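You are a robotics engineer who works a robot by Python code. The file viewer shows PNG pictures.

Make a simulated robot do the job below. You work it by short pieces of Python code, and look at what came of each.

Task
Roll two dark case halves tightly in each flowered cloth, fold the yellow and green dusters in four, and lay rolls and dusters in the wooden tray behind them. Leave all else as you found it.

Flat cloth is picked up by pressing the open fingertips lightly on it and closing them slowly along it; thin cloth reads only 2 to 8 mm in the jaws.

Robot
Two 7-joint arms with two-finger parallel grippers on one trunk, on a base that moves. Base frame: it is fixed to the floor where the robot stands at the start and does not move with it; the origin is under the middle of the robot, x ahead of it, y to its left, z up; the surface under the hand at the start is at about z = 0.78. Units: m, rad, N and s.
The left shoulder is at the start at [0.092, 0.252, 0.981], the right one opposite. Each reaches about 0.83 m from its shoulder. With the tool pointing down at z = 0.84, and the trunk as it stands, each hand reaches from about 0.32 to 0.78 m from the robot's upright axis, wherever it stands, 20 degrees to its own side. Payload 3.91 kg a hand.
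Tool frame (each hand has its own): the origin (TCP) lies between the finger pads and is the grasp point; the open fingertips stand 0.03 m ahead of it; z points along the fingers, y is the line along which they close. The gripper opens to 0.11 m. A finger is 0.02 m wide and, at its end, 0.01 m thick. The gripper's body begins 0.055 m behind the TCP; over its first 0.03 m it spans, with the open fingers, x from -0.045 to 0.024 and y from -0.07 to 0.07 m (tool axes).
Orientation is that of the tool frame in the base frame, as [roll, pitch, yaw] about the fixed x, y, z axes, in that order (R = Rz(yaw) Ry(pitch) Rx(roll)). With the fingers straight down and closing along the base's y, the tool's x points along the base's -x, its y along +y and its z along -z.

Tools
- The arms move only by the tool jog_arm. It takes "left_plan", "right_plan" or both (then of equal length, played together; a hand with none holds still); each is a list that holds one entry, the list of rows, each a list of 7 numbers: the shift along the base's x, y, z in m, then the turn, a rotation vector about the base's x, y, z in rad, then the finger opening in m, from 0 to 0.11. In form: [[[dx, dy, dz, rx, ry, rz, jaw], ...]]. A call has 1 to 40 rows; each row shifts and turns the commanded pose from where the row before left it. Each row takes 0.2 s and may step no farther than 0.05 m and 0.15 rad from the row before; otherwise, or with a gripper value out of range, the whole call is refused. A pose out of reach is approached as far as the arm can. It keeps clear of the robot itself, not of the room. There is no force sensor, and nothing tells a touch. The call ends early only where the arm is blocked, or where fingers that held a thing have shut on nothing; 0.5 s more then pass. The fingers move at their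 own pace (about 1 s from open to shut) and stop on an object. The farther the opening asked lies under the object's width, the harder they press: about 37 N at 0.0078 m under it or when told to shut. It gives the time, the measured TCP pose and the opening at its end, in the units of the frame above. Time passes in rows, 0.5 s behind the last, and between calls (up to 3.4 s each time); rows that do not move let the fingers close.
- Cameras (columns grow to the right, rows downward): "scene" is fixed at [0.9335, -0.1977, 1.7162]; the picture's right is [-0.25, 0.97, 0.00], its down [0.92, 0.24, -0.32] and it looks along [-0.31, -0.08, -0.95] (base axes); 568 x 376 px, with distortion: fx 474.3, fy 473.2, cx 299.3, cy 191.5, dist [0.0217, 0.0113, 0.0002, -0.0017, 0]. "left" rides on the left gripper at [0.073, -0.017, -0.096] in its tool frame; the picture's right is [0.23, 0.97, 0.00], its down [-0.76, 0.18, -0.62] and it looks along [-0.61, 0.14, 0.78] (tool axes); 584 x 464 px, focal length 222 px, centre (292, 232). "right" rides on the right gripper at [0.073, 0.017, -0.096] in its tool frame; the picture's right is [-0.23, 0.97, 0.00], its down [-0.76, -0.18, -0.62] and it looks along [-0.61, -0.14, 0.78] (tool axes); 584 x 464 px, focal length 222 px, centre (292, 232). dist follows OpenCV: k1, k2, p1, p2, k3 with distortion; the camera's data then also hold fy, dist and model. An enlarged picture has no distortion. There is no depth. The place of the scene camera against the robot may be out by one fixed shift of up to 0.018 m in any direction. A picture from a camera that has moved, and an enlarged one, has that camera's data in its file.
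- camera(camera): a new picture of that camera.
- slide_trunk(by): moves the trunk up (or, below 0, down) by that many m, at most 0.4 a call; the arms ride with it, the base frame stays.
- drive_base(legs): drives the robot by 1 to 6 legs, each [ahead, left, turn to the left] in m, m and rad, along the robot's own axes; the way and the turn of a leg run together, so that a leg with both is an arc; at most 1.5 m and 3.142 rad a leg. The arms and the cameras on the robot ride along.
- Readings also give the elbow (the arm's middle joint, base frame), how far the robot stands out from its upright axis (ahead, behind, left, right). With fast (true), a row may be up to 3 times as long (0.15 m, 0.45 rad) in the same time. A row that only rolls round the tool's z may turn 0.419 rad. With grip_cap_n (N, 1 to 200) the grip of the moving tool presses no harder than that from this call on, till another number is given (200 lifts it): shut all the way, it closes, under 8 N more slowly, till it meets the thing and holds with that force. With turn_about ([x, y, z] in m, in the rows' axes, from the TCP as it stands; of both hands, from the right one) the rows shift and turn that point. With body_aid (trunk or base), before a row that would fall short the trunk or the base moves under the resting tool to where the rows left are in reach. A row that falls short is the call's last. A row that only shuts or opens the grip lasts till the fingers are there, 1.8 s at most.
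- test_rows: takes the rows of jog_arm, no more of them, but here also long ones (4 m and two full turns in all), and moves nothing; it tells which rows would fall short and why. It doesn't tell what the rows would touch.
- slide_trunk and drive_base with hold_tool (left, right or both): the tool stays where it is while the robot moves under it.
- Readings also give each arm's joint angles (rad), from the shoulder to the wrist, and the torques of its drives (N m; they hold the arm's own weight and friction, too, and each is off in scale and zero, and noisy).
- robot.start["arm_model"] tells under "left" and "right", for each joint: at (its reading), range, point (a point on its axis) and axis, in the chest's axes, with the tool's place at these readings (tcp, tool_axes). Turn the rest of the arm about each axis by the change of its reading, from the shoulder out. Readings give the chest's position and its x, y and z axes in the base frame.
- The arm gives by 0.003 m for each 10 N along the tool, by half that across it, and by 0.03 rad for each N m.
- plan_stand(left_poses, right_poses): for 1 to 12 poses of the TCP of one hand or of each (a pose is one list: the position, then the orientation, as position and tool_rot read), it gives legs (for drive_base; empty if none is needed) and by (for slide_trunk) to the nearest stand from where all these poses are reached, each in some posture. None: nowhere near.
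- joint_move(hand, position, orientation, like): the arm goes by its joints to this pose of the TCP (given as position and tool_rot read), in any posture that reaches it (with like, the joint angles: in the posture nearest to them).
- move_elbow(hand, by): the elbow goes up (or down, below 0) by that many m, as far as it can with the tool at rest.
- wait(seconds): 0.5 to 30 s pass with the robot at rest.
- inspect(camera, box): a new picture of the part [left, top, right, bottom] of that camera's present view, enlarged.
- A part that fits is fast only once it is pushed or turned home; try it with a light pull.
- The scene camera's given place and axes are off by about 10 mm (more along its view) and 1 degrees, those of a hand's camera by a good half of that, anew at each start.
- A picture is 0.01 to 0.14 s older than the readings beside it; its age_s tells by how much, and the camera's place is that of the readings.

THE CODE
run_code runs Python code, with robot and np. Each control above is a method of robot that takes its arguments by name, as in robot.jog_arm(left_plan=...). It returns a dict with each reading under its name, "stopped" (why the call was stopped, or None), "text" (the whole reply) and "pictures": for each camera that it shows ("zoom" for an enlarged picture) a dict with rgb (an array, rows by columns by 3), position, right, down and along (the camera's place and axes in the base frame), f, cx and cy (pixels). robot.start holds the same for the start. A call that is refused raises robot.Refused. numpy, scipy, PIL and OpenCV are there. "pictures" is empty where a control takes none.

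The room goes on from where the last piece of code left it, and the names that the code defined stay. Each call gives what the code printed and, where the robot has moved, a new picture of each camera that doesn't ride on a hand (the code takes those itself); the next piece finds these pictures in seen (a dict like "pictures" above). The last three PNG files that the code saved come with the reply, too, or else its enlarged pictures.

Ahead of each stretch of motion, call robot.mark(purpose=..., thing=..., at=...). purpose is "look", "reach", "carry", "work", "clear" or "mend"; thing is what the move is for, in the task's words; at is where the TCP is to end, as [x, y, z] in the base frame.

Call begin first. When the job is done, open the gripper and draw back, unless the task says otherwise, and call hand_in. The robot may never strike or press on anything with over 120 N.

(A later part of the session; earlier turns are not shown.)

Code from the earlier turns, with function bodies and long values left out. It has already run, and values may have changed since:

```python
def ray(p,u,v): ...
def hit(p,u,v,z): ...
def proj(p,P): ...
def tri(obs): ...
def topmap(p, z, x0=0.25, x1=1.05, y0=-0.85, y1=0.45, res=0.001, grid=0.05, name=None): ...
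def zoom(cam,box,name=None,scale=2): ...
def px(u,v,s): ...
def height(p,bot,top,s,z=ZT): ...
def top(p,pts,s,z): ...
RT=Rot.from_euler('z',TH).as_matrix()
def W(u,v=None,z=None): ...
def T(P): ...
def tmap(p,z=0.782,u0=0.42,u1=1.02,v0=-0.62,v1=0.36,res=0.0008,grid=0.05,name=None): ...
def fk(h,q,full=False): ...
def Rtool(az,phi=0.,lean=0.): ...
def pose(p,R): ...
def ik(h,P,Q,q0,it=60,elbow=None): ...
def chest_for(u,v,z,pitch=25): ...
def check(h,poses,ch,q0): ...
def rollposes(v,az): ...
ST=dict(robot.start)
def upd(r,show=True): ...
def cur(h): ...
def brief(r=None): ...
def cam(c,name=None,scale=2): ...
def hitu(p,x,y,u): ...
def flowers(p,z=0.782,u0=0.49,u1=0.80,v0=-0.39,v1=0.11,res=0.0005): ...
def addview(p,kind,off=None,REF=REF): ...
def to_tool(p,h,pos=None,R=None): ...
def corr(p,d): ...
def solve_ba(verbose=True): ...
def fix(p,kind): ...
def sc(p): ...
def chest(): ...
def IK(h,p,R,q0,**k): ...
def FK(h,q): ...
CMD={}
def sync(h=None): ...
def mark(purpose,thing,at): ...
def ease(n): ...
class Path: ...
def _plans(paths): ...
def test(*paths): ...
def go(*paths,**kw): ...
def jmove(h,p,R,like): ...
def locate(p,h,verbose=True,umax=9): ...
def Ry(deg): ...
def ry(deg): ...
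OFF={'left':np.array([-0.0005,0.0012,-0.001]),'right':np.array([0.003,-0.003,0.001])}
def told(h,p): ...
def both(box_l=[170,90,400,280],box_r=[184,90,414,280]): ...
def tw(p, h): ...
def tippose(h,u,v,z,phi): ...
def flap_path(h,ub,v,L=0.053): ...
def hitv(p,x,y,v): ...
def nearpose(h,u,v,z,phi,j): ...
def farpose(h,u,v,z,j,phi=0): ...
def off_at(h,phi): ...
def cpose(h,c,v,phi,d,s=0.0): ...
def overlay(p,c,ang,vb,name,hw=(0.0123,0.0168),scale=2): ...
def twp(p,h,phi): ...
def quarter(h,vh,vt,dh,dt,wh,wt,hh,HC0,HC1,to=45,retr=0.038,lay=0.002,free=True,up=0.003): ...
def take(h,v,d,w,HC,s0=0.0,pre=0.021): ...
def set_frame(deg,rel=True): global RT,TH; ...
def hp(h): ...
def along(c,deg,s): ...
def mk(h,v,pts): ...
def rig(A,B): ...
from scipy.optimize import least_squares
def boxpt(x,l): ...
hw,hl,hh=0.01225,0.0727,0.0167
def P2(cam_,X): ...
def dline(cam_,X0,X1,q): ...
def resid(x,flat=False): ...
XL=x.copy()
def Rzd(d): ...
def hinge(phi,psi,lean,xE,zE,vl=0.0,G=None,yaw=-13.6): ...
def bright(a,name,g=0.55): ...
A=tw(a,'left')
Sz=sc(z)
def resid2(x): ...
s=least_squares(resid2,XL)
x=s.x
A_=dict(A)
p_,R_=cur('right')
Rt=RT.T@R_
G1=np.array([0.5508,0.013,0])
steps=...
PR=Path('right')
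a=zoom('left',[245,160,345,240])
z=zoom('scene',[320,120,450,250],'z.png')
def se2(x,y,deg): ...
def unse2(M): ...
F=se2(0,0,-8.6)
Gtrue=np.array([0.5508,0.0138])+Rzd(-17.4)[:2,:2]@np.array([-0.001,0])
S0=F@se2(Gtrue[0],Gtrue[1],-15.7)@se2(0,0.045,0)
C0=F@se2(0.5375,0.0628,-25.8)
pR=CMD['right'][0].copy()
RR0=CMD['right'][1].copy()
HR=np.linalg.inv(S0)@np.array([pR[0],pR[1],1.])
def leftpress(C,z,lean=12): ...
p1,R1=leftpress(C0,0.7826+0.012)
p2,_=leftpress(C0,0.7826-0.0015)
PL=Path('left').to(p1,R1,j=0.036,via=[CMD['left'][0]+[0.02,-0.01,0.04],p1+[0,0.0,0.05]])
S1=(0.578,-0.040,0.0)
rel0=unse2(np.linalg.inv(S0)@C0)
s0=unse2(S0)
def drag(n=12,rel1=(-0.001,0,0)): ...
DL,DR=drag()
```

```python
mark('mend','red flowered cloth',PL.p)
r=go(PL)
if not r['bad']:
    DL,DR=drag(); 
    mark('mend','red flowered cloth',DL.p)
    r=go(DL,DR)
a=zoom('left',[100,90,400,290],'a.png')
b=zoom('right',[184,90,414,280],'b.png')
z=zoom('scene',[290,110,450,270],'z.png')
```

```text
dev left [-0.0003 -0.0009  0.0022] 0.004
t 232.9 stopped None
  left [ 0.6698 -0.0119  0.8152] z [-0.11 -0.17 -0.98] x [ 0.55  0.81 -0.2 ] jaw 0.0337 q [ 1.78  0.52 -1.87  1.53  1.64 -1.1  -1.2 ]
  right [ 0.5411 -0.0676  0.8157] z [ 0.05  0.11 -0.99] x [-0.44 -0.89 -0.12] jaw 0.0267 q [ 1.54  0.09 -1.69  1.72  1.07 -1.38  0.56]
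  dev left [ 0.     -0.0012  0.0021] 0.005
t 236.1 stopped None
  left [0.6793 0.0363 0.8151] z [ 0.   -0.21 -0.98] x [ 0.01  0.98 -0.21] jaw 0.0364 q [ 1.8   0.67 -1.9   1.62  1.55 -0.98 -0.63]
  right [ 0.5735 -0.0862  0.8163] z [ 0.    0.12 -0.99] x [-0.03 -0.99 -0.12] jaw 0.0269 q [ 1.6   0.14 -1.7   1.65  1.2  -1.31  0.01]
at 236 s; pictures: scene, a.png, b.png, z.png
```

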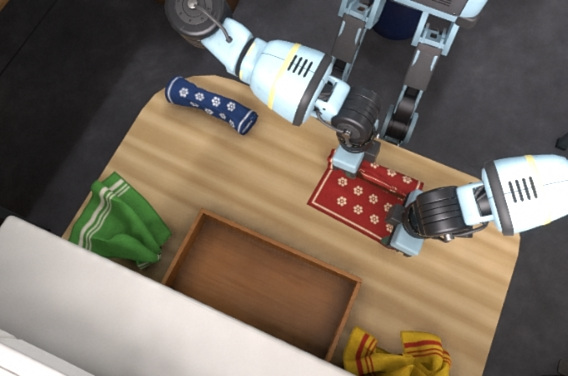

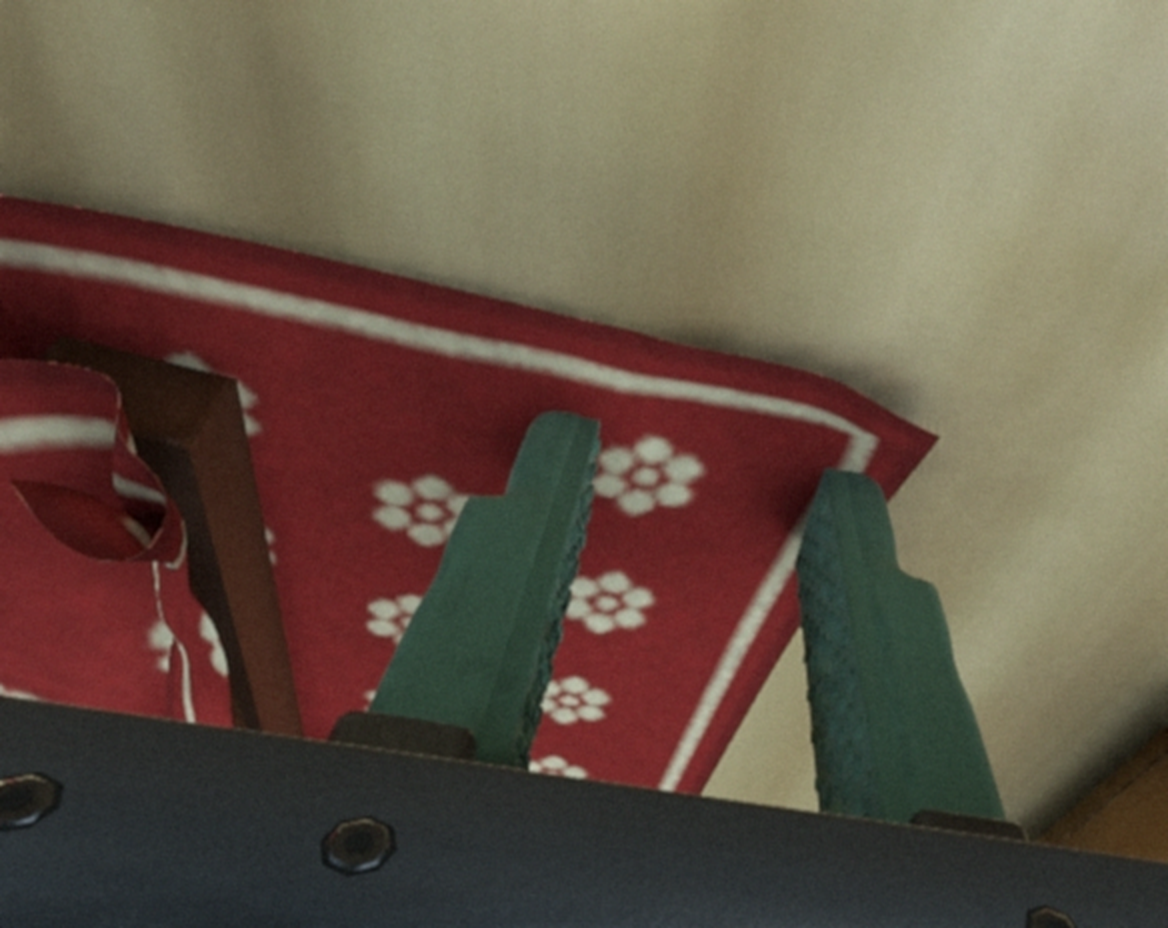

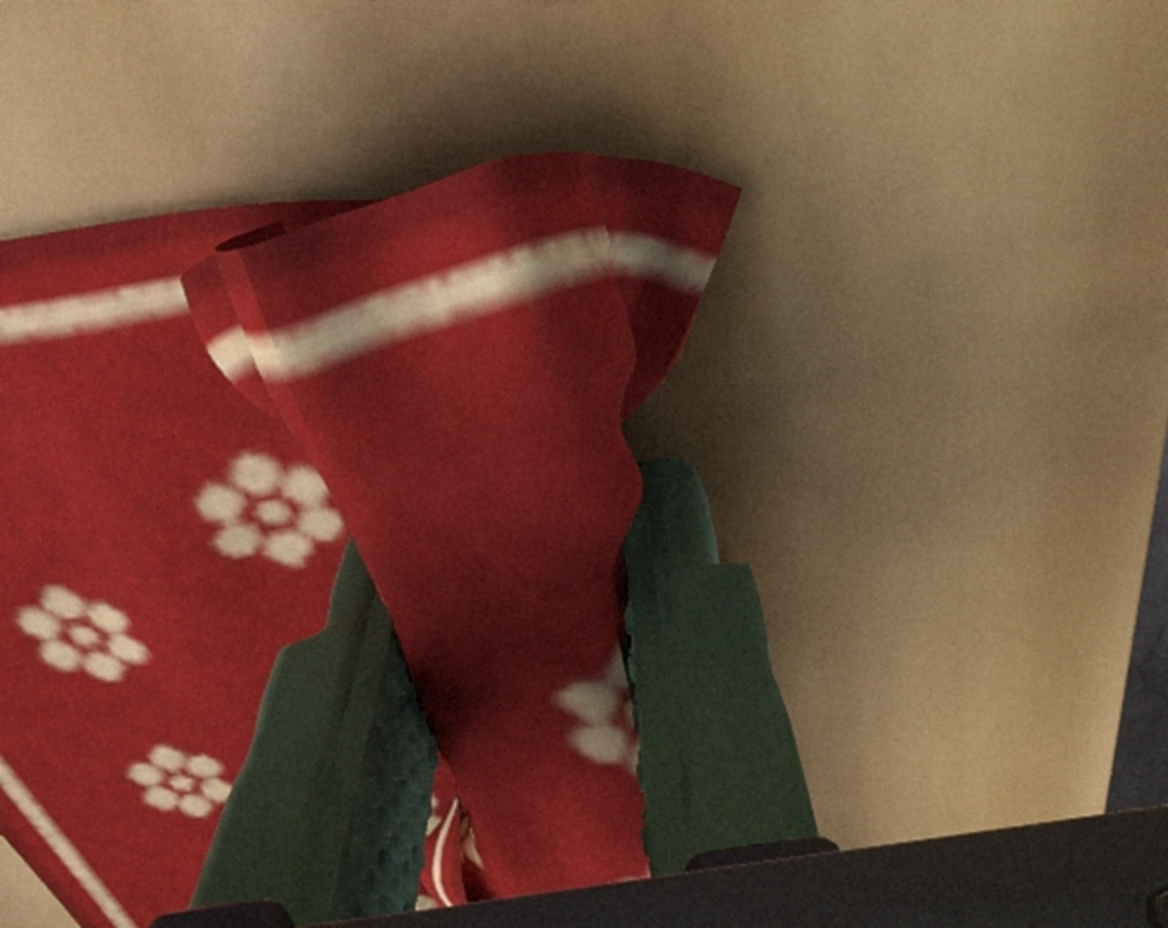

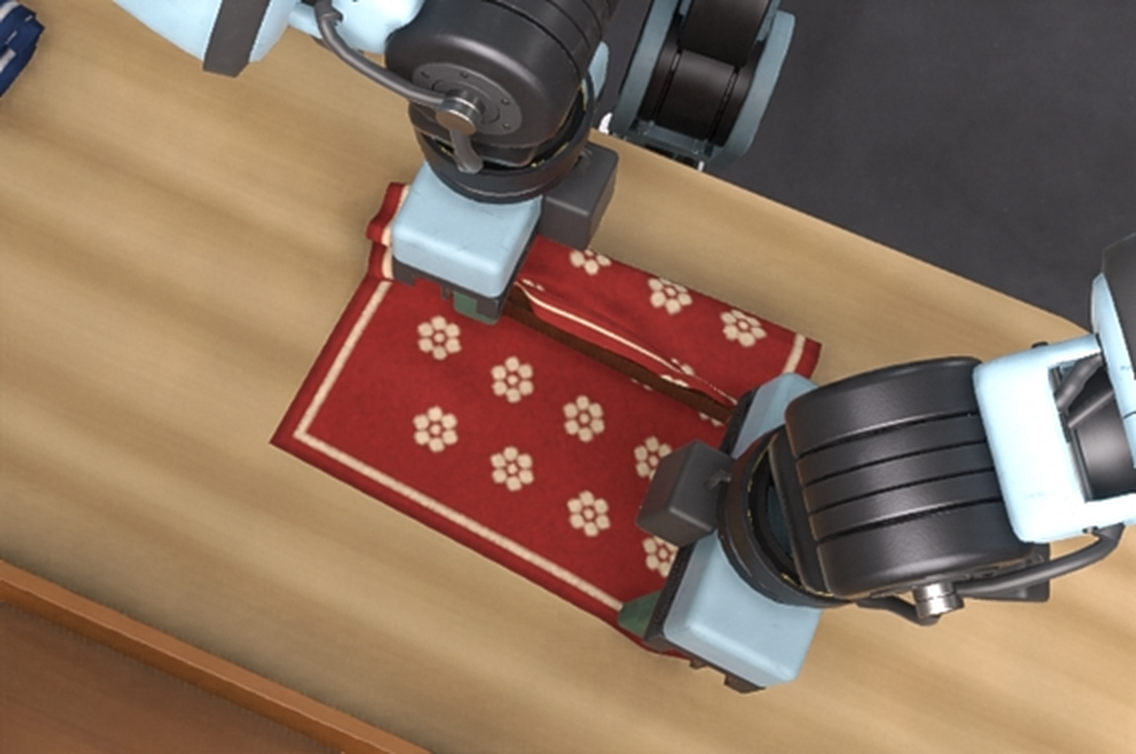

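```python
Sz=sc(z); A=tw(a,'left')
print('flowers/corner',np.round(T(top(Sz,[(270,441),(435,428),(511,468),(588,513),(438,337),(512,379),(583,417),(620,612)],2,0.7805)),4))
print('front bottom edge',np.round(T(top(Sz,[(503,312),(722,424)],2,0.781)),4))
print('left cam: corner',np.round(T(top(A,[(237,378),(302,732),(60,338),(938,436)],2,0.781)),4),np.round(T(top(A,[(185,447),(258,725)],2,0.7977)),4))
z2=zoom('scene',[352,160,402,205],'z.png'); S2=sc(z2)
a2=zoom('left',[60,130,220,290]); bright(a2,'a.png',0.7)
tmap(Sz,z=0.815,u0=0.52,u1=0.72,v0=-0.16,v1=0.10,res=0.00025,grid=0.02,name='m.png')
```

```text
flowers/corner [[ 0.688  -0.1461  0.7805]
 [ 0.6529 -0.0824  0.7805]
 [ 0.6562 -0.0452  0.7805]
 [ 0.6615 -0.0071  0.7805]
 [ 0.6132 -0.0973  0.7805]
 [ 0.618  -0.0599  0.7805]
 [ 0.6216 -0.0249  0.7805]
 [ 0.6967  0.0212  0.7805]]
front bottom edge [[ 0.5905 -0.0753  0.781 ]
 [ 0.5998  0.0321  0.781 ]]
left cam: corner [[ 0.6013  0.0339  0.781 ]
 [ 0.5929 -0.0753  0.781 ]
 [ 0.5762  0.035   0.781 ]
 [ 0.7117  0.0501  0.781 ]] [[ 0.6005  0.0335  0.7977]
 [ 0.5948 -0.0447  0.7977]]
at 236 s; pictures: z.png, a.png, m.png
```

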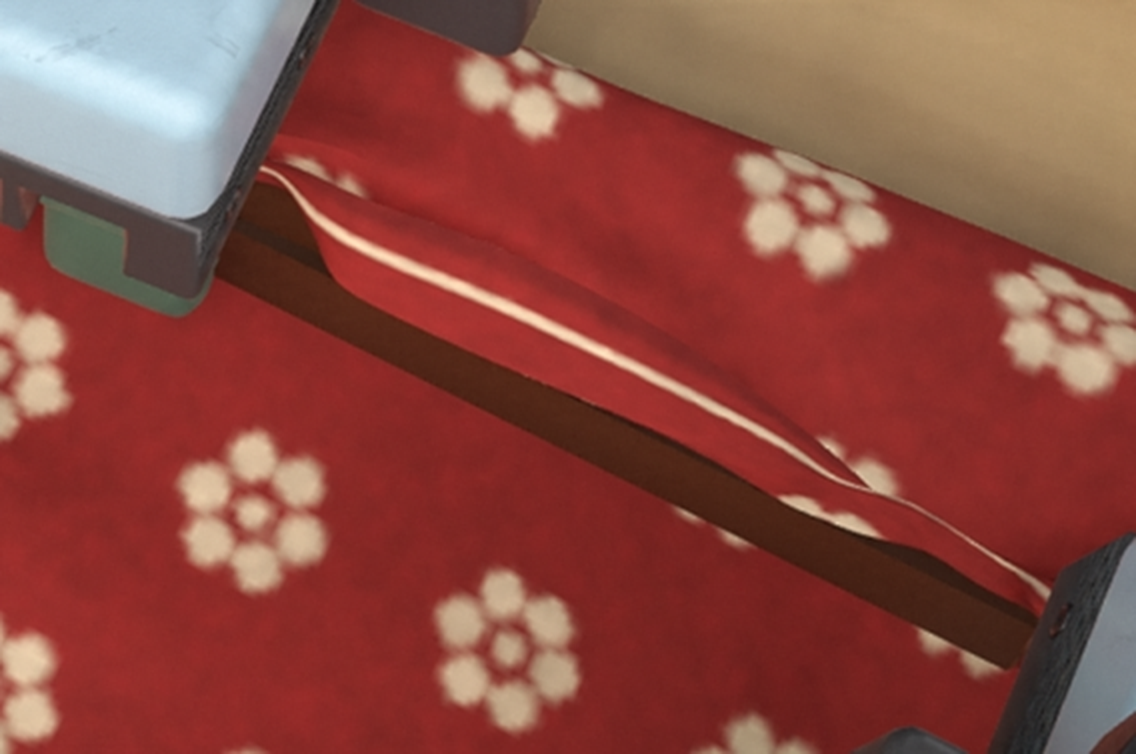

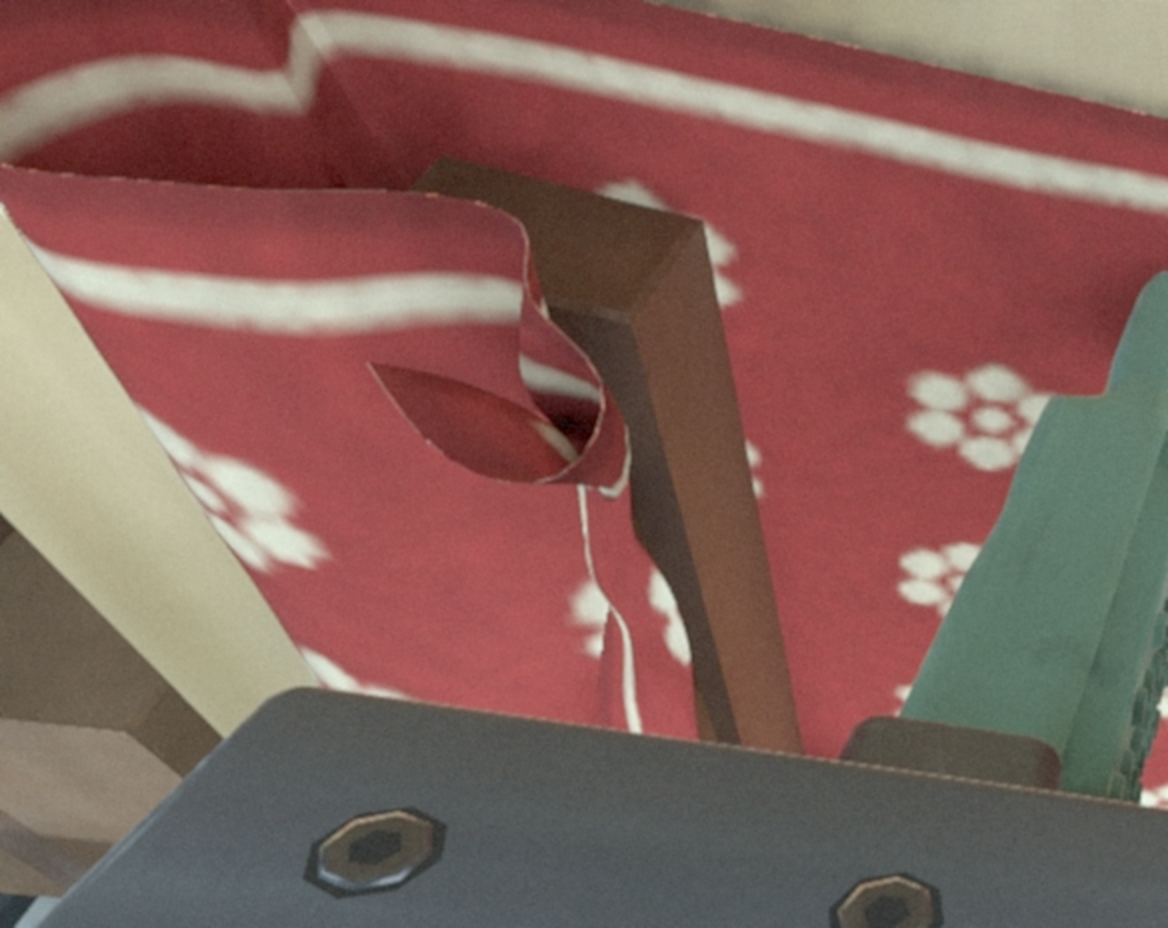

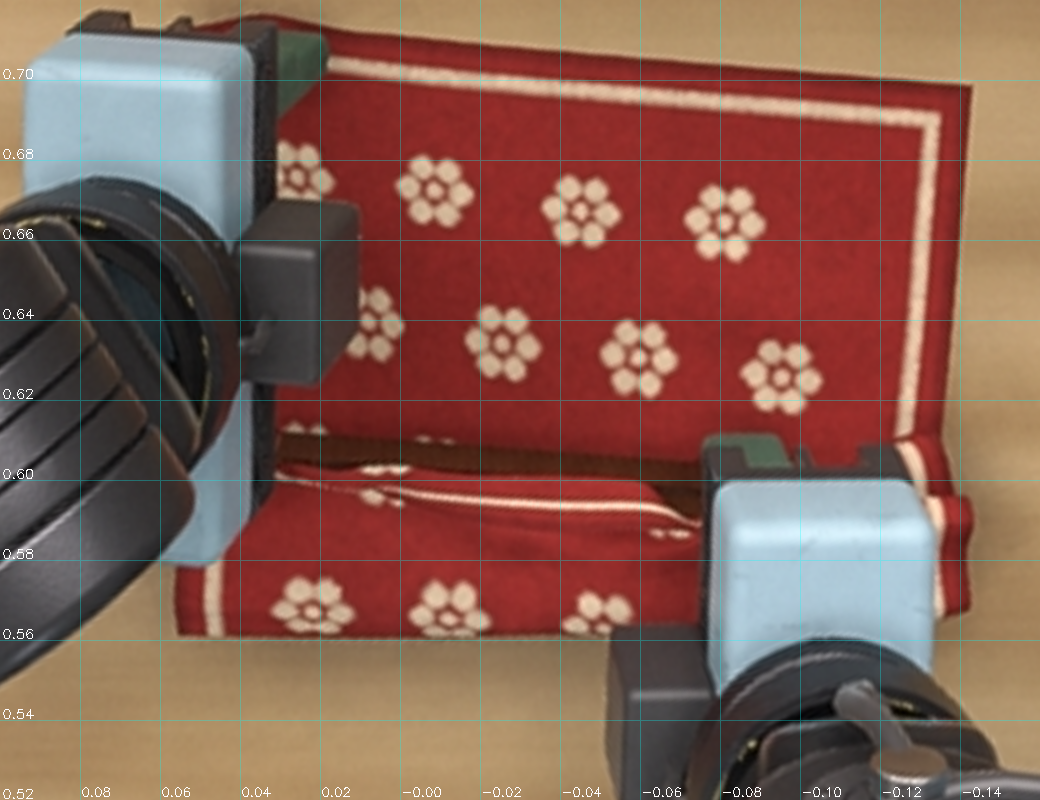

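```python
pR=CMD['right'][0].copy(); RR=CMD['right'][1].copy()
Gp=pR+(RT.T@RR)[:,2]*0.008
PR=Path('right')
for f in ease(3):
    Rz_=Rzd(-5.5*f); PR.add(Gp+Rz_@(pR-Gp)+np.array([-0.004*f,0,-0.0012*f]),Rz_@RR)
PR.hold(1)
mark('mend','dark case half',PR.p)
r=go(PR)
set_frame(-15.2)
print(CMD['right'][0],CMD['left'][0],OFF)
a=zoom('left',[60,130,220,290]); bright(a,'a.png',0.7)
z=zoom('scene',[300,130,430,250],'z.png'); Sz=sc(z)
b=zoom('right',[184,90,414,280],'b.png')
```

```text
t 237.7 stopped None
  left [0.6791 0.0364 0.8152] z [-0.   -0.21 -0.98] x [-0.    0.98 -0.21] jaw 0.0356 q [ 1.8   0.67 -1.89  1.62  1.56 -0.99 -0.64]
  right [ 0.5691 -0.087   0.8155] z [ 0.02  0.12 -0.99] x [-0.12 -0.99 -0.12] jaw 0.0267 q [ 1.58  0.15 -1.7   1.67  1.16 -1.32  0.13]
[ 0.5751 -0.0316  0.8149] [0.6726 0.1024 0.813 ] {'left': array([-0.0024,  0.0009, -0.0006]), 'right': array([ 0.0037, -0.0033,  0.0012])}
at 238 s; pictures: scene, a.png, z.png, b.png
```

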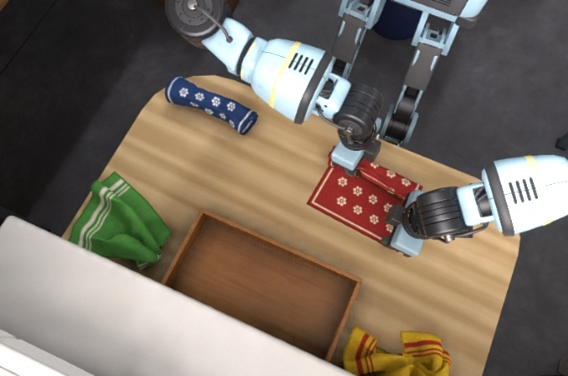

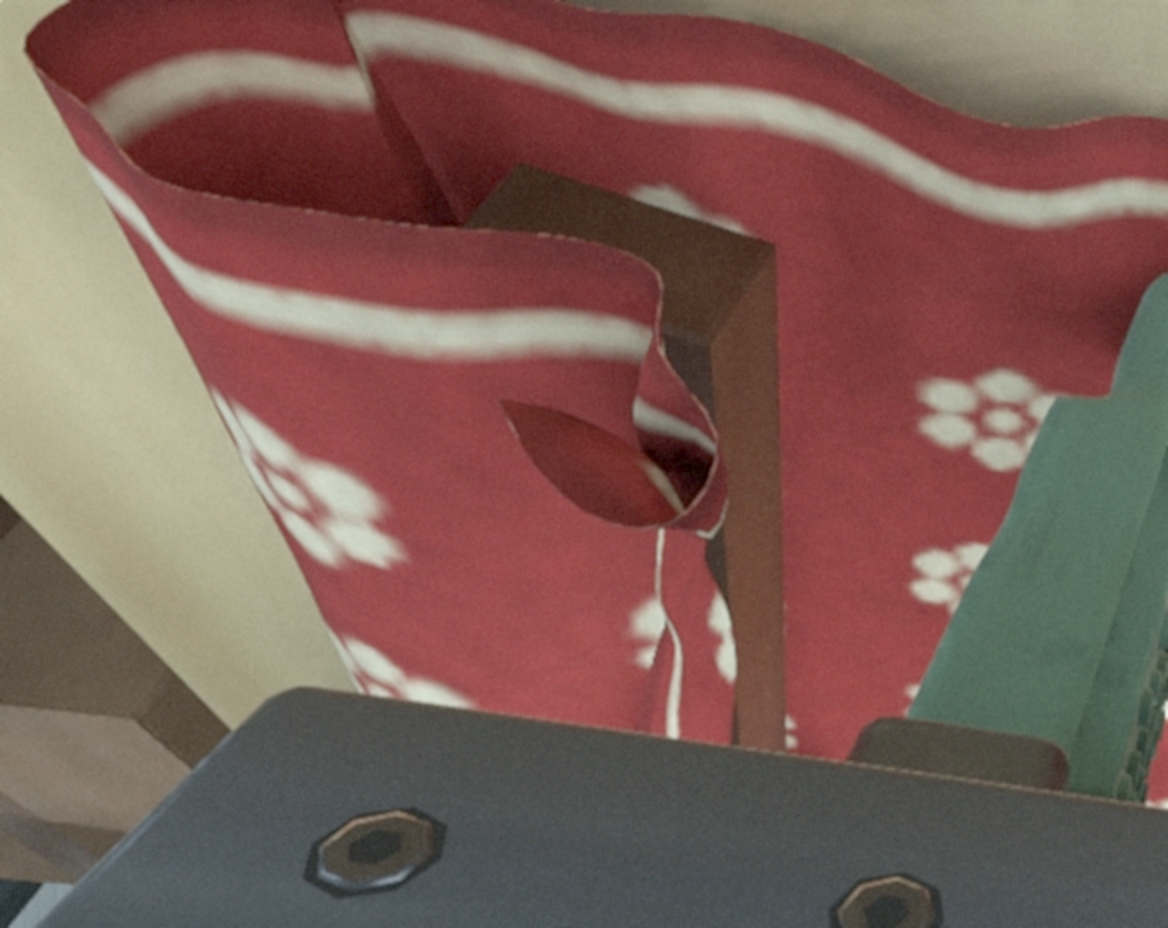

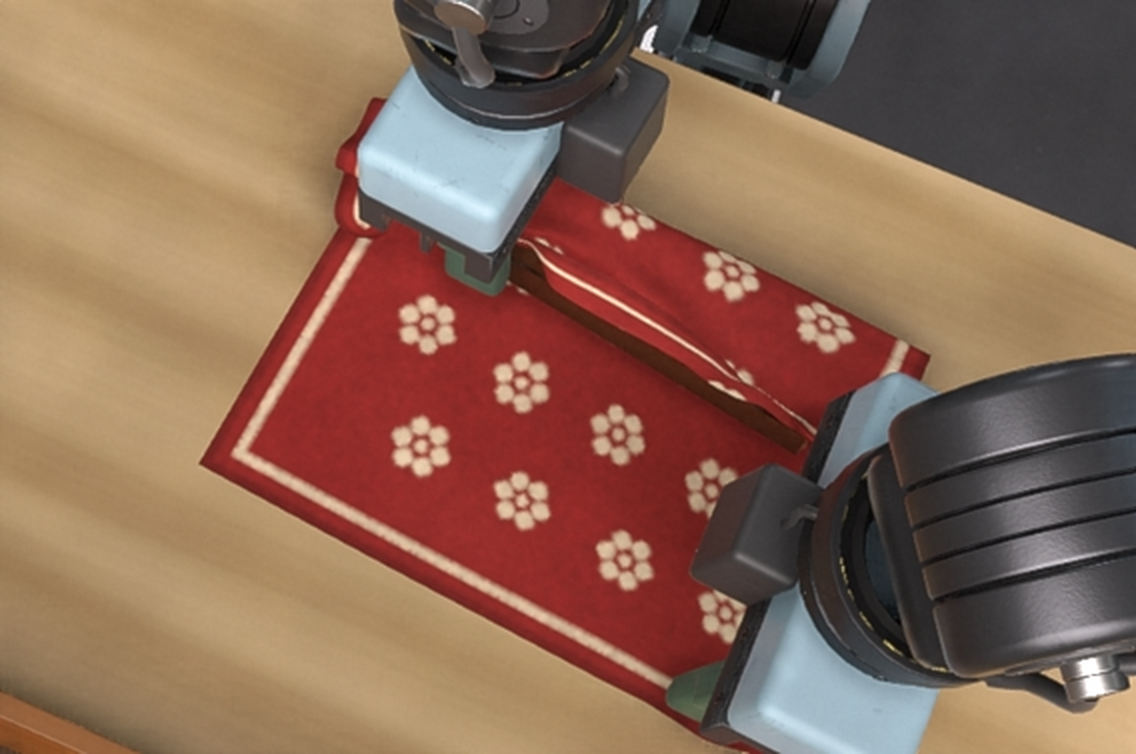

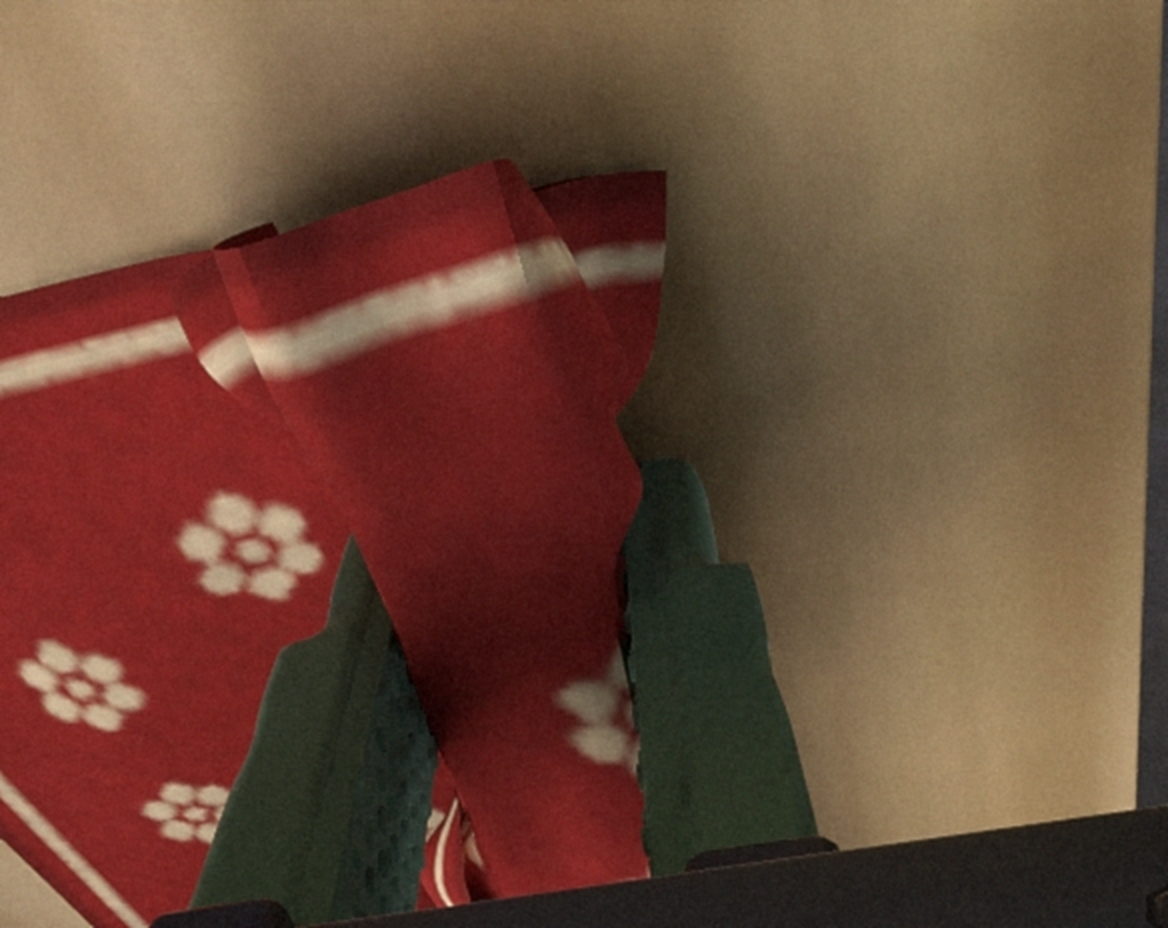

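```python
A=tw(a,'left')
print('front bottom edge',np.round(T(top(Sz,[(510,283),(797,453)],2,0.781)),4))
print('left cam',np.round(T(top(A,[(775,245),(785,745),(522,165)],2,0.781)),4))
print('cloth corner',np.round(T(top(Sz,[(200,464),(420,445),(624,559)],2,0.7805)),4))
p_,R_=cur('right'); print('right grip centre',p_+OFF['right']+(RT.T@R_)[:,2]*0.008)
print('hem',[np.round(tri([(A,*px(*qa,2)),(Sz,*px(*qb,2))])[0]@RT,4) for qa,qb in [((722,640),(725,392))]])
```

```text
front bottom edge [[ 0.593  -0.0202  0.781 ]
 [ 0.5993  0.0893  0.781 ]]
left cam [[ 0.6015  0.0897  0.781 ]
 [ 0.5942 -0.0209  0.781 ]
 [ 0.5773  0.0912  0.781 ]]
cloth corner [[ 0.6995 -0.0797  0.7805]
 [ 0.658  -0.0199  0.7805]
 [ 0.6595  0.056   0.7805]]
right grip centre [ 0.5786 -0.0343  0.8088]
hem [array([0.6043, 0.0587, 0.8119])]
at 238 s; pictures: none, as the robot has not moved
```

```python
VC=0.016; vL=0.052
pR=CMD['right'][0].copy(); zR=(RT.T@CMD['right'][1])[:,2]
PR=Path('right').jaw(0.036).jaw(0.046).add(pR-zR*0.012,j=0.050).add(pR-zR*0.030)
PR.to(told('right',(0.555,-0.082,0.880)),Rtool(-90,-22),j=0.060,via=[pR-zR*0.06],n=6)
PL=Path('left'); p0=PL.p.copy()
pa,Ra,_=farpose('left',0.620,vL,0.826,0.062,25)
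PL.hold(1).add(p0+[0,0.001,0.008]).to(pa,Ra,j=0.062,via=[p0+[0,0,0.06],pa+[0.02,0.01,0.025]],n=7)
for u_,z_ in [(0.615,0.812),(0.610,0.798),(0.6065,0.7885)]: PL.add(*farpose('left',u_,vL,z_,0.062,25))
PL.hold(1)
print(np.round([q[0] for q in PL.pts],3)); test(PL,PR)
mark('reach','dark case halves in the red cloth',PL.p)
r=go(PL,PR)
a=zoom('left',[170,90,400,280],'a.png'); b=zoom('right',[150,90,414,290],'b.png')
z=zoom('scene',[300,130,430,250],'z.png'); Sz=sc(z)
```

```text
[[0.673 0.102 0.813]
 [0.673 0.103 0.821]
 [0.672 0.103 0.832]
 [0.668 0.099 0.848]
 [0.658 0.09  0.864]
 [0.644 0.078 0.875]
 [0.628 0.065 0.878]
 [0.615 0.056 0.874]
 [0.607 0.051 0.867]
 [0.602 0.051 0.853]
 [0.597 0.051 0.839]
 [0.593 0.051 0.829]
 [0.593 0.051 0.829]]
left rows 13 max step 0.022 0.091
right rows 13 max step 0.018 0.083
every row is in reach
t 240.8 stopped None
  left [0.5937 0.0504 0.8304] z [-0.43 -0.   -0.9 ] x [-0.  1.  0.] jaw 0.0629 q [ 1.84  0.45 -1.94  1.57  1.85 -1.38 -0.62]
  right [ 0.5516 -0.0784  0.8794] z [ 0.37  0.   -0.93] x [-0. -1. -0.] jaw 0.0596 q [ 1.76  0.16 -1.8   2.06  0.92 -1.61  0.49]
at 241 s; pictures: scene, a.png, b.png, z.png
```

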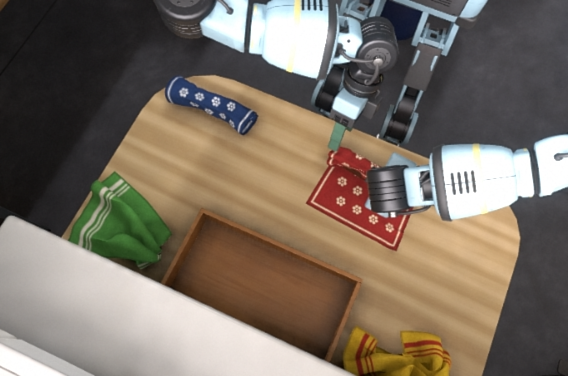

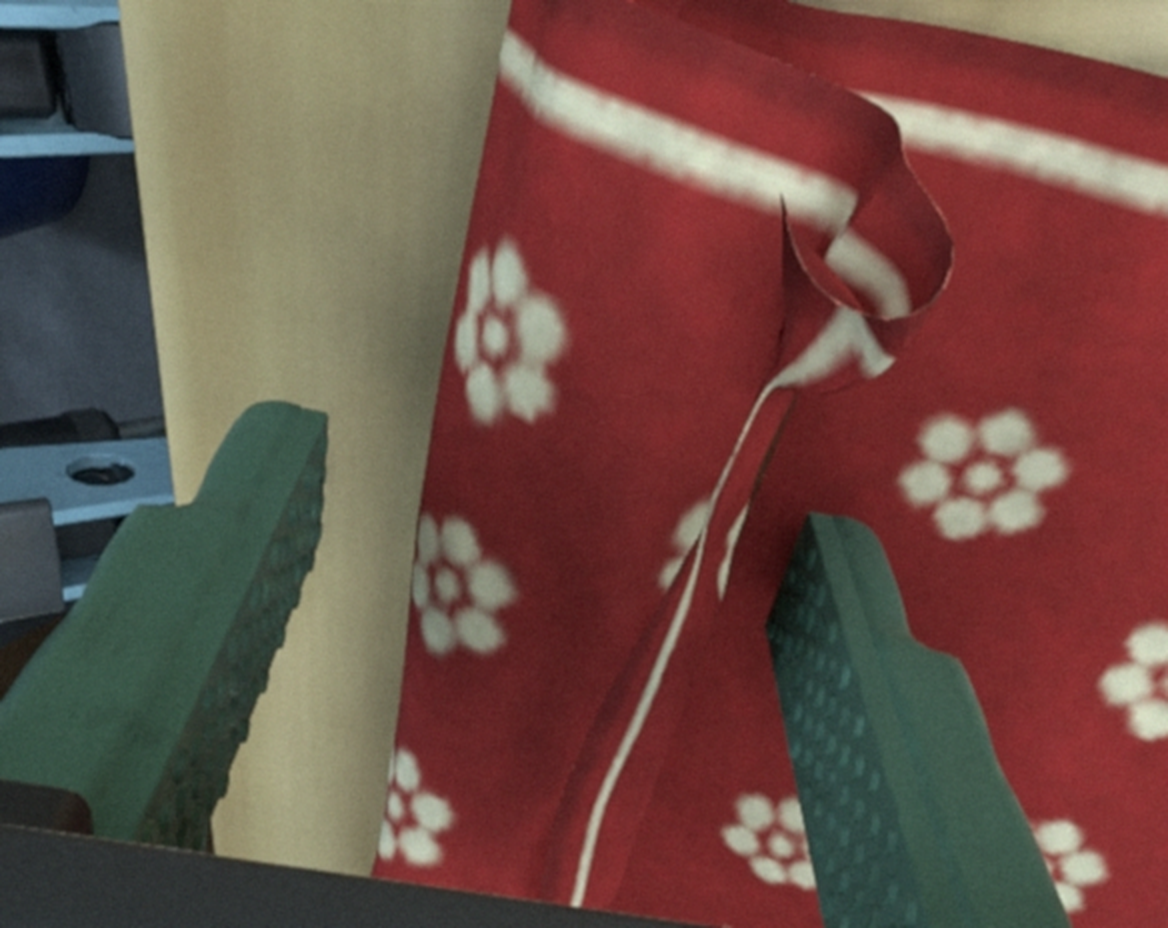

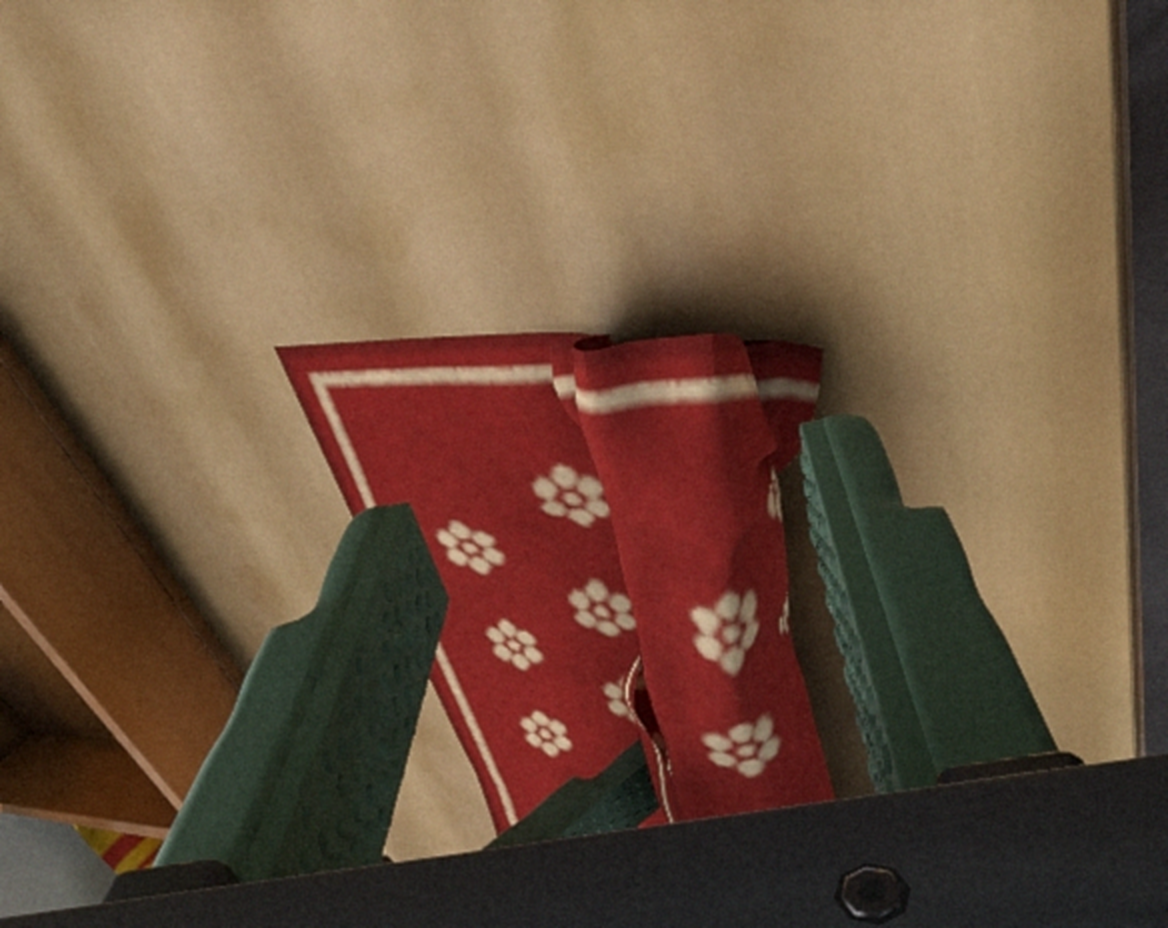

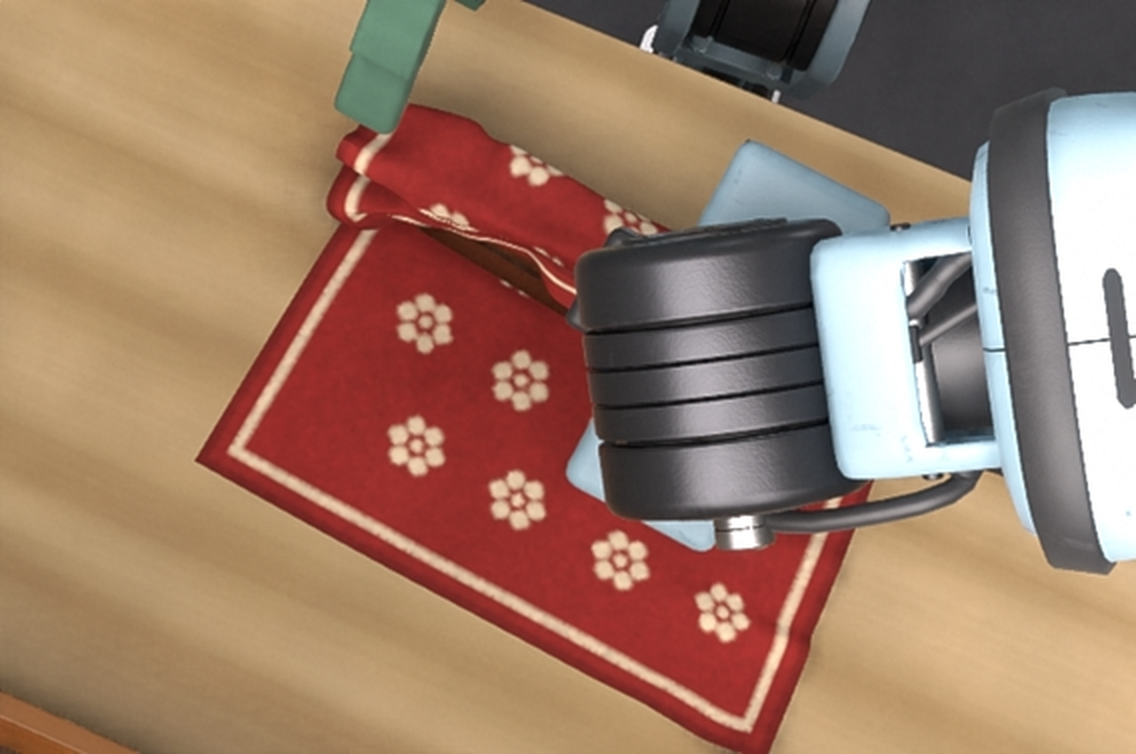

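```python
PL=Path('left')
for u_,z_,j_,f_ in [(0.600,0.7875,0.062,23),(0.5975,0.7868,0.060,16),(0.5962,0.7865,0.056,8),(0.5950,0.7865,0.050,1),(0.5947,0.7865,0.042,-1),(0.5947,0.7865,0.035,-1),(0.5947,0.786,0.030,0)]:
    PL.add(*farpose('left',u_,vL,z_,j_,f_))
PL.add(*tippose('left',0.582,vL,0.7855,0),j=0.0).hold(2)
mark('work','dark case halves in the red cloth',PL.p)
r=go(PL,grip_cap_n=26)
a=zoom('left',[170,90,400,280],'a.png'); b=zoom('right',[220,140,400,290],'b.png')
z=zoom('scene',[300,130,430,250],'z.png'); Sz=sc(z)
```

```text
dev left [ 0.0004 -0.0015  0.0016] 0.003
t 243.2 stopped None
  left [0.5848 0.0496 0.8177] z [-0. -0. -1.] x [-0.  1.  0.] jaw 0.0269 q [ 1.9   0.55 -2.05  1.93  1.32 -1.12 -0.21]
  right [ 0.5513 -0.0785  0.8792] z [ 0.37  0.   -0.93] x [-0. -1. -0.] jaw 0.0596 q [ 1.75  0.16 -1.81  2.06  0.92 -1.61  0.48]
at 245 s; pictures: scene, a.png, b.png, z.png
```

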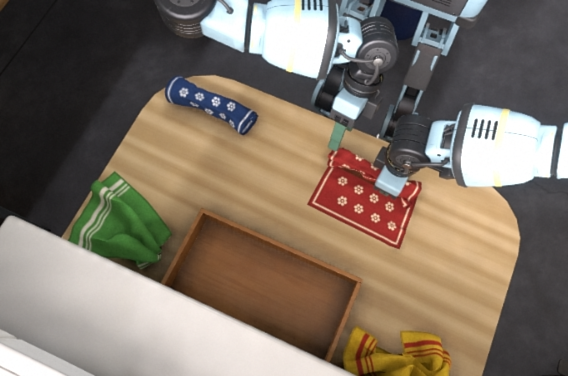

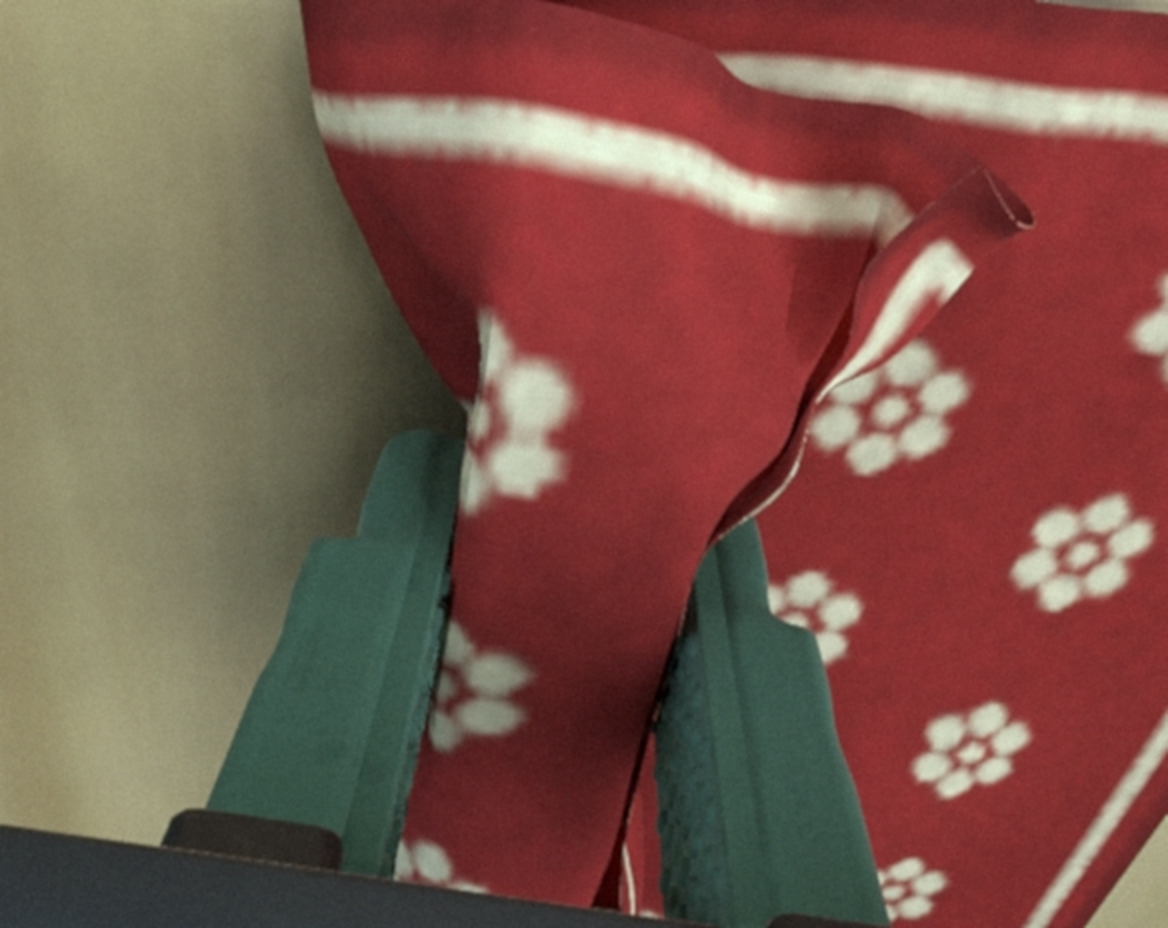

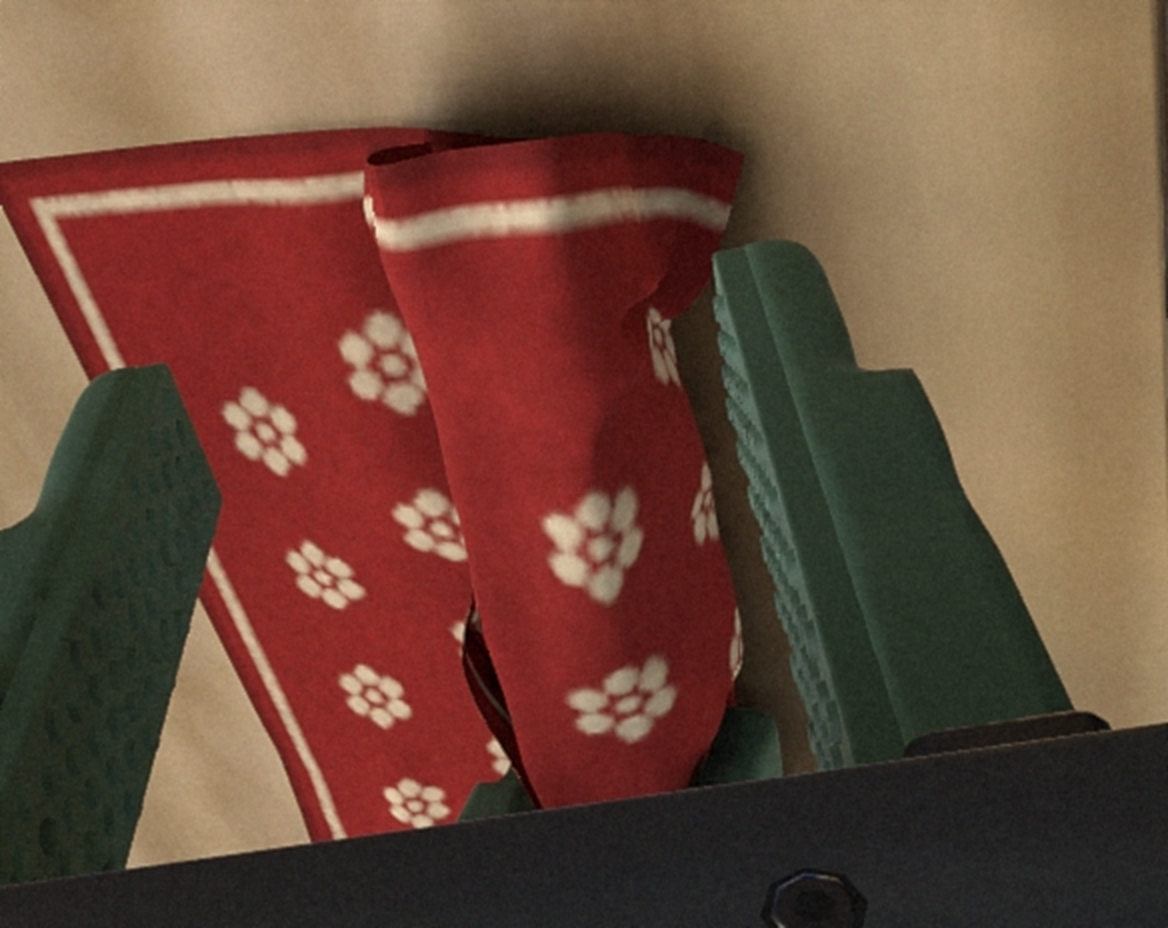

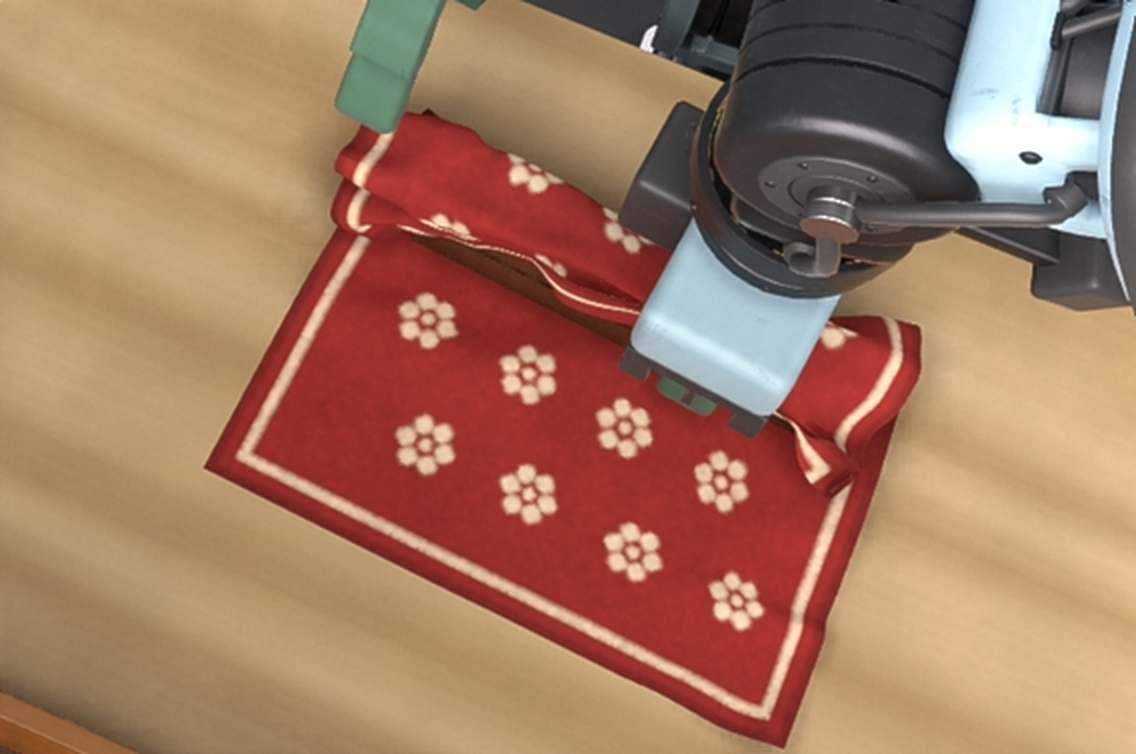

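```python
dL=0.0186; UP=0.5945
def tipc(phi,lift=0.0,back=0.0):
    a_=np.radians(phi)
    hgt=max(0.0168*np.cos(a_)+0.01225*np.sin(a_)+0.0014+0.0006*min(1,phi/10),(0.032-dL)*np.cos(a_)+0.0235*np.sin(a_)+0.0012)
    return (UP-0.0125*np.cos(a_)+0.0168*np.sin(a_)-back,0.7795+hgt+lift)
PL=Path('left').hold(2)
for f in ease(8): PL.add(*cpose('left',tipc(36*f),vL-0.0005,36*f,dL+0.0000))
# the arm stands about 1.3 mm above its aim here
PL.pts=[(p-np.array([0,0,0.0006])*(i>=2),R,j) for i,(p,R,j) in enumerate(PL.pts)]; PL.p=PL.pts[-1][0]
print(np.round([q[0] for q in PL.pts],4))
PR=Path('right').to(told('right',(0.578,-0.140,0.842)),Rtool(-90+10,0,-45),j=0.07,via=[(0.555,-0.12,0.885)],n=10)
test(PL,PR)
print(IK('left',*cpose('left',tipc(55,0.006),vL,55,dL),ST['left_joint angles']))
```

```text
[[0.5844 0.0511 0.8161]
 [0.5844 0.0511 0.8161]
 [0.5862 0.0506 0.817 ]
 [0.5889 0.0506 0.818 ]
 [0.5922 0.0506 0.8187]
 [0.5959 0.0506 0.819 ]
 [0.5996 0.0506 0.8194]
 [0.603  0.0506 0.8201]
 [0.6058 0.0506 0.8203]
 [0.6076 0.0506 0.8204]]
left rows 10 max step 0.004 0.099
right rows 10 max step 0.01 0.108
every row is in reach
(array([ 1.6132,  0.1529, -1.7845,  0.7944,  2.0265, -1.9599, -0.9801]), 0.0, 0.05, array([0.5273, 0.1843, 1.0622]))
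at 248 s; pictures: scene
```

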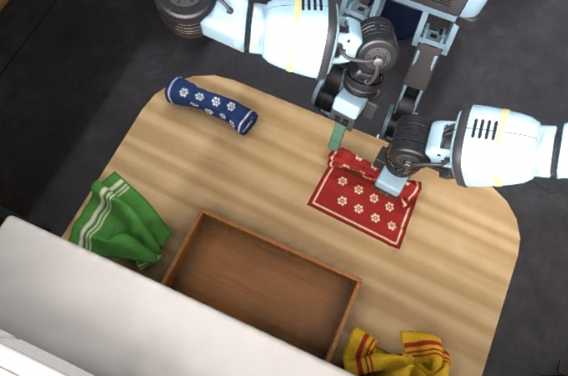

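```python
PR=Path('right').to(told('right',(0.580,-0.135,0.853)),Rtool(-90+10,0,-43),j=0.07,via=[(0.555,-0.12,0.89)],n=10)
mark('work','red roll',PL.p)
r=go(PL,PR)
b=zoom('right',[235,135,355,235]); bright(b,'b.png')
a=zoom('left',[170,90,400,280],'a.png')
z=zoom('scene',[300,130,430,250],'z.png')
```

```text
dev left [ 0.0003 -0.0011  0.0019] 0.002
t 250.4 stopped None
  left [0.6079 0.0495 0.8223] z [-0.59 -0.   -0.81] x [-0.  1. -0.] jaw 0.027 q [ 1.78  0.34 -1.93  1.3   1.99 -1.55 -0.78]
  right [ 0.5759 -0.1318  0.8519] z [ 0.    0.68 -0.73] x [ 0.18 -0.72 -0.67] jaw 0.0687 q [ 1.63  0.75 -1.82  2.07  1.2  -0.54 -0.3 ]
at 250 s; pictures: scene, b.png, a.png, z.png
```

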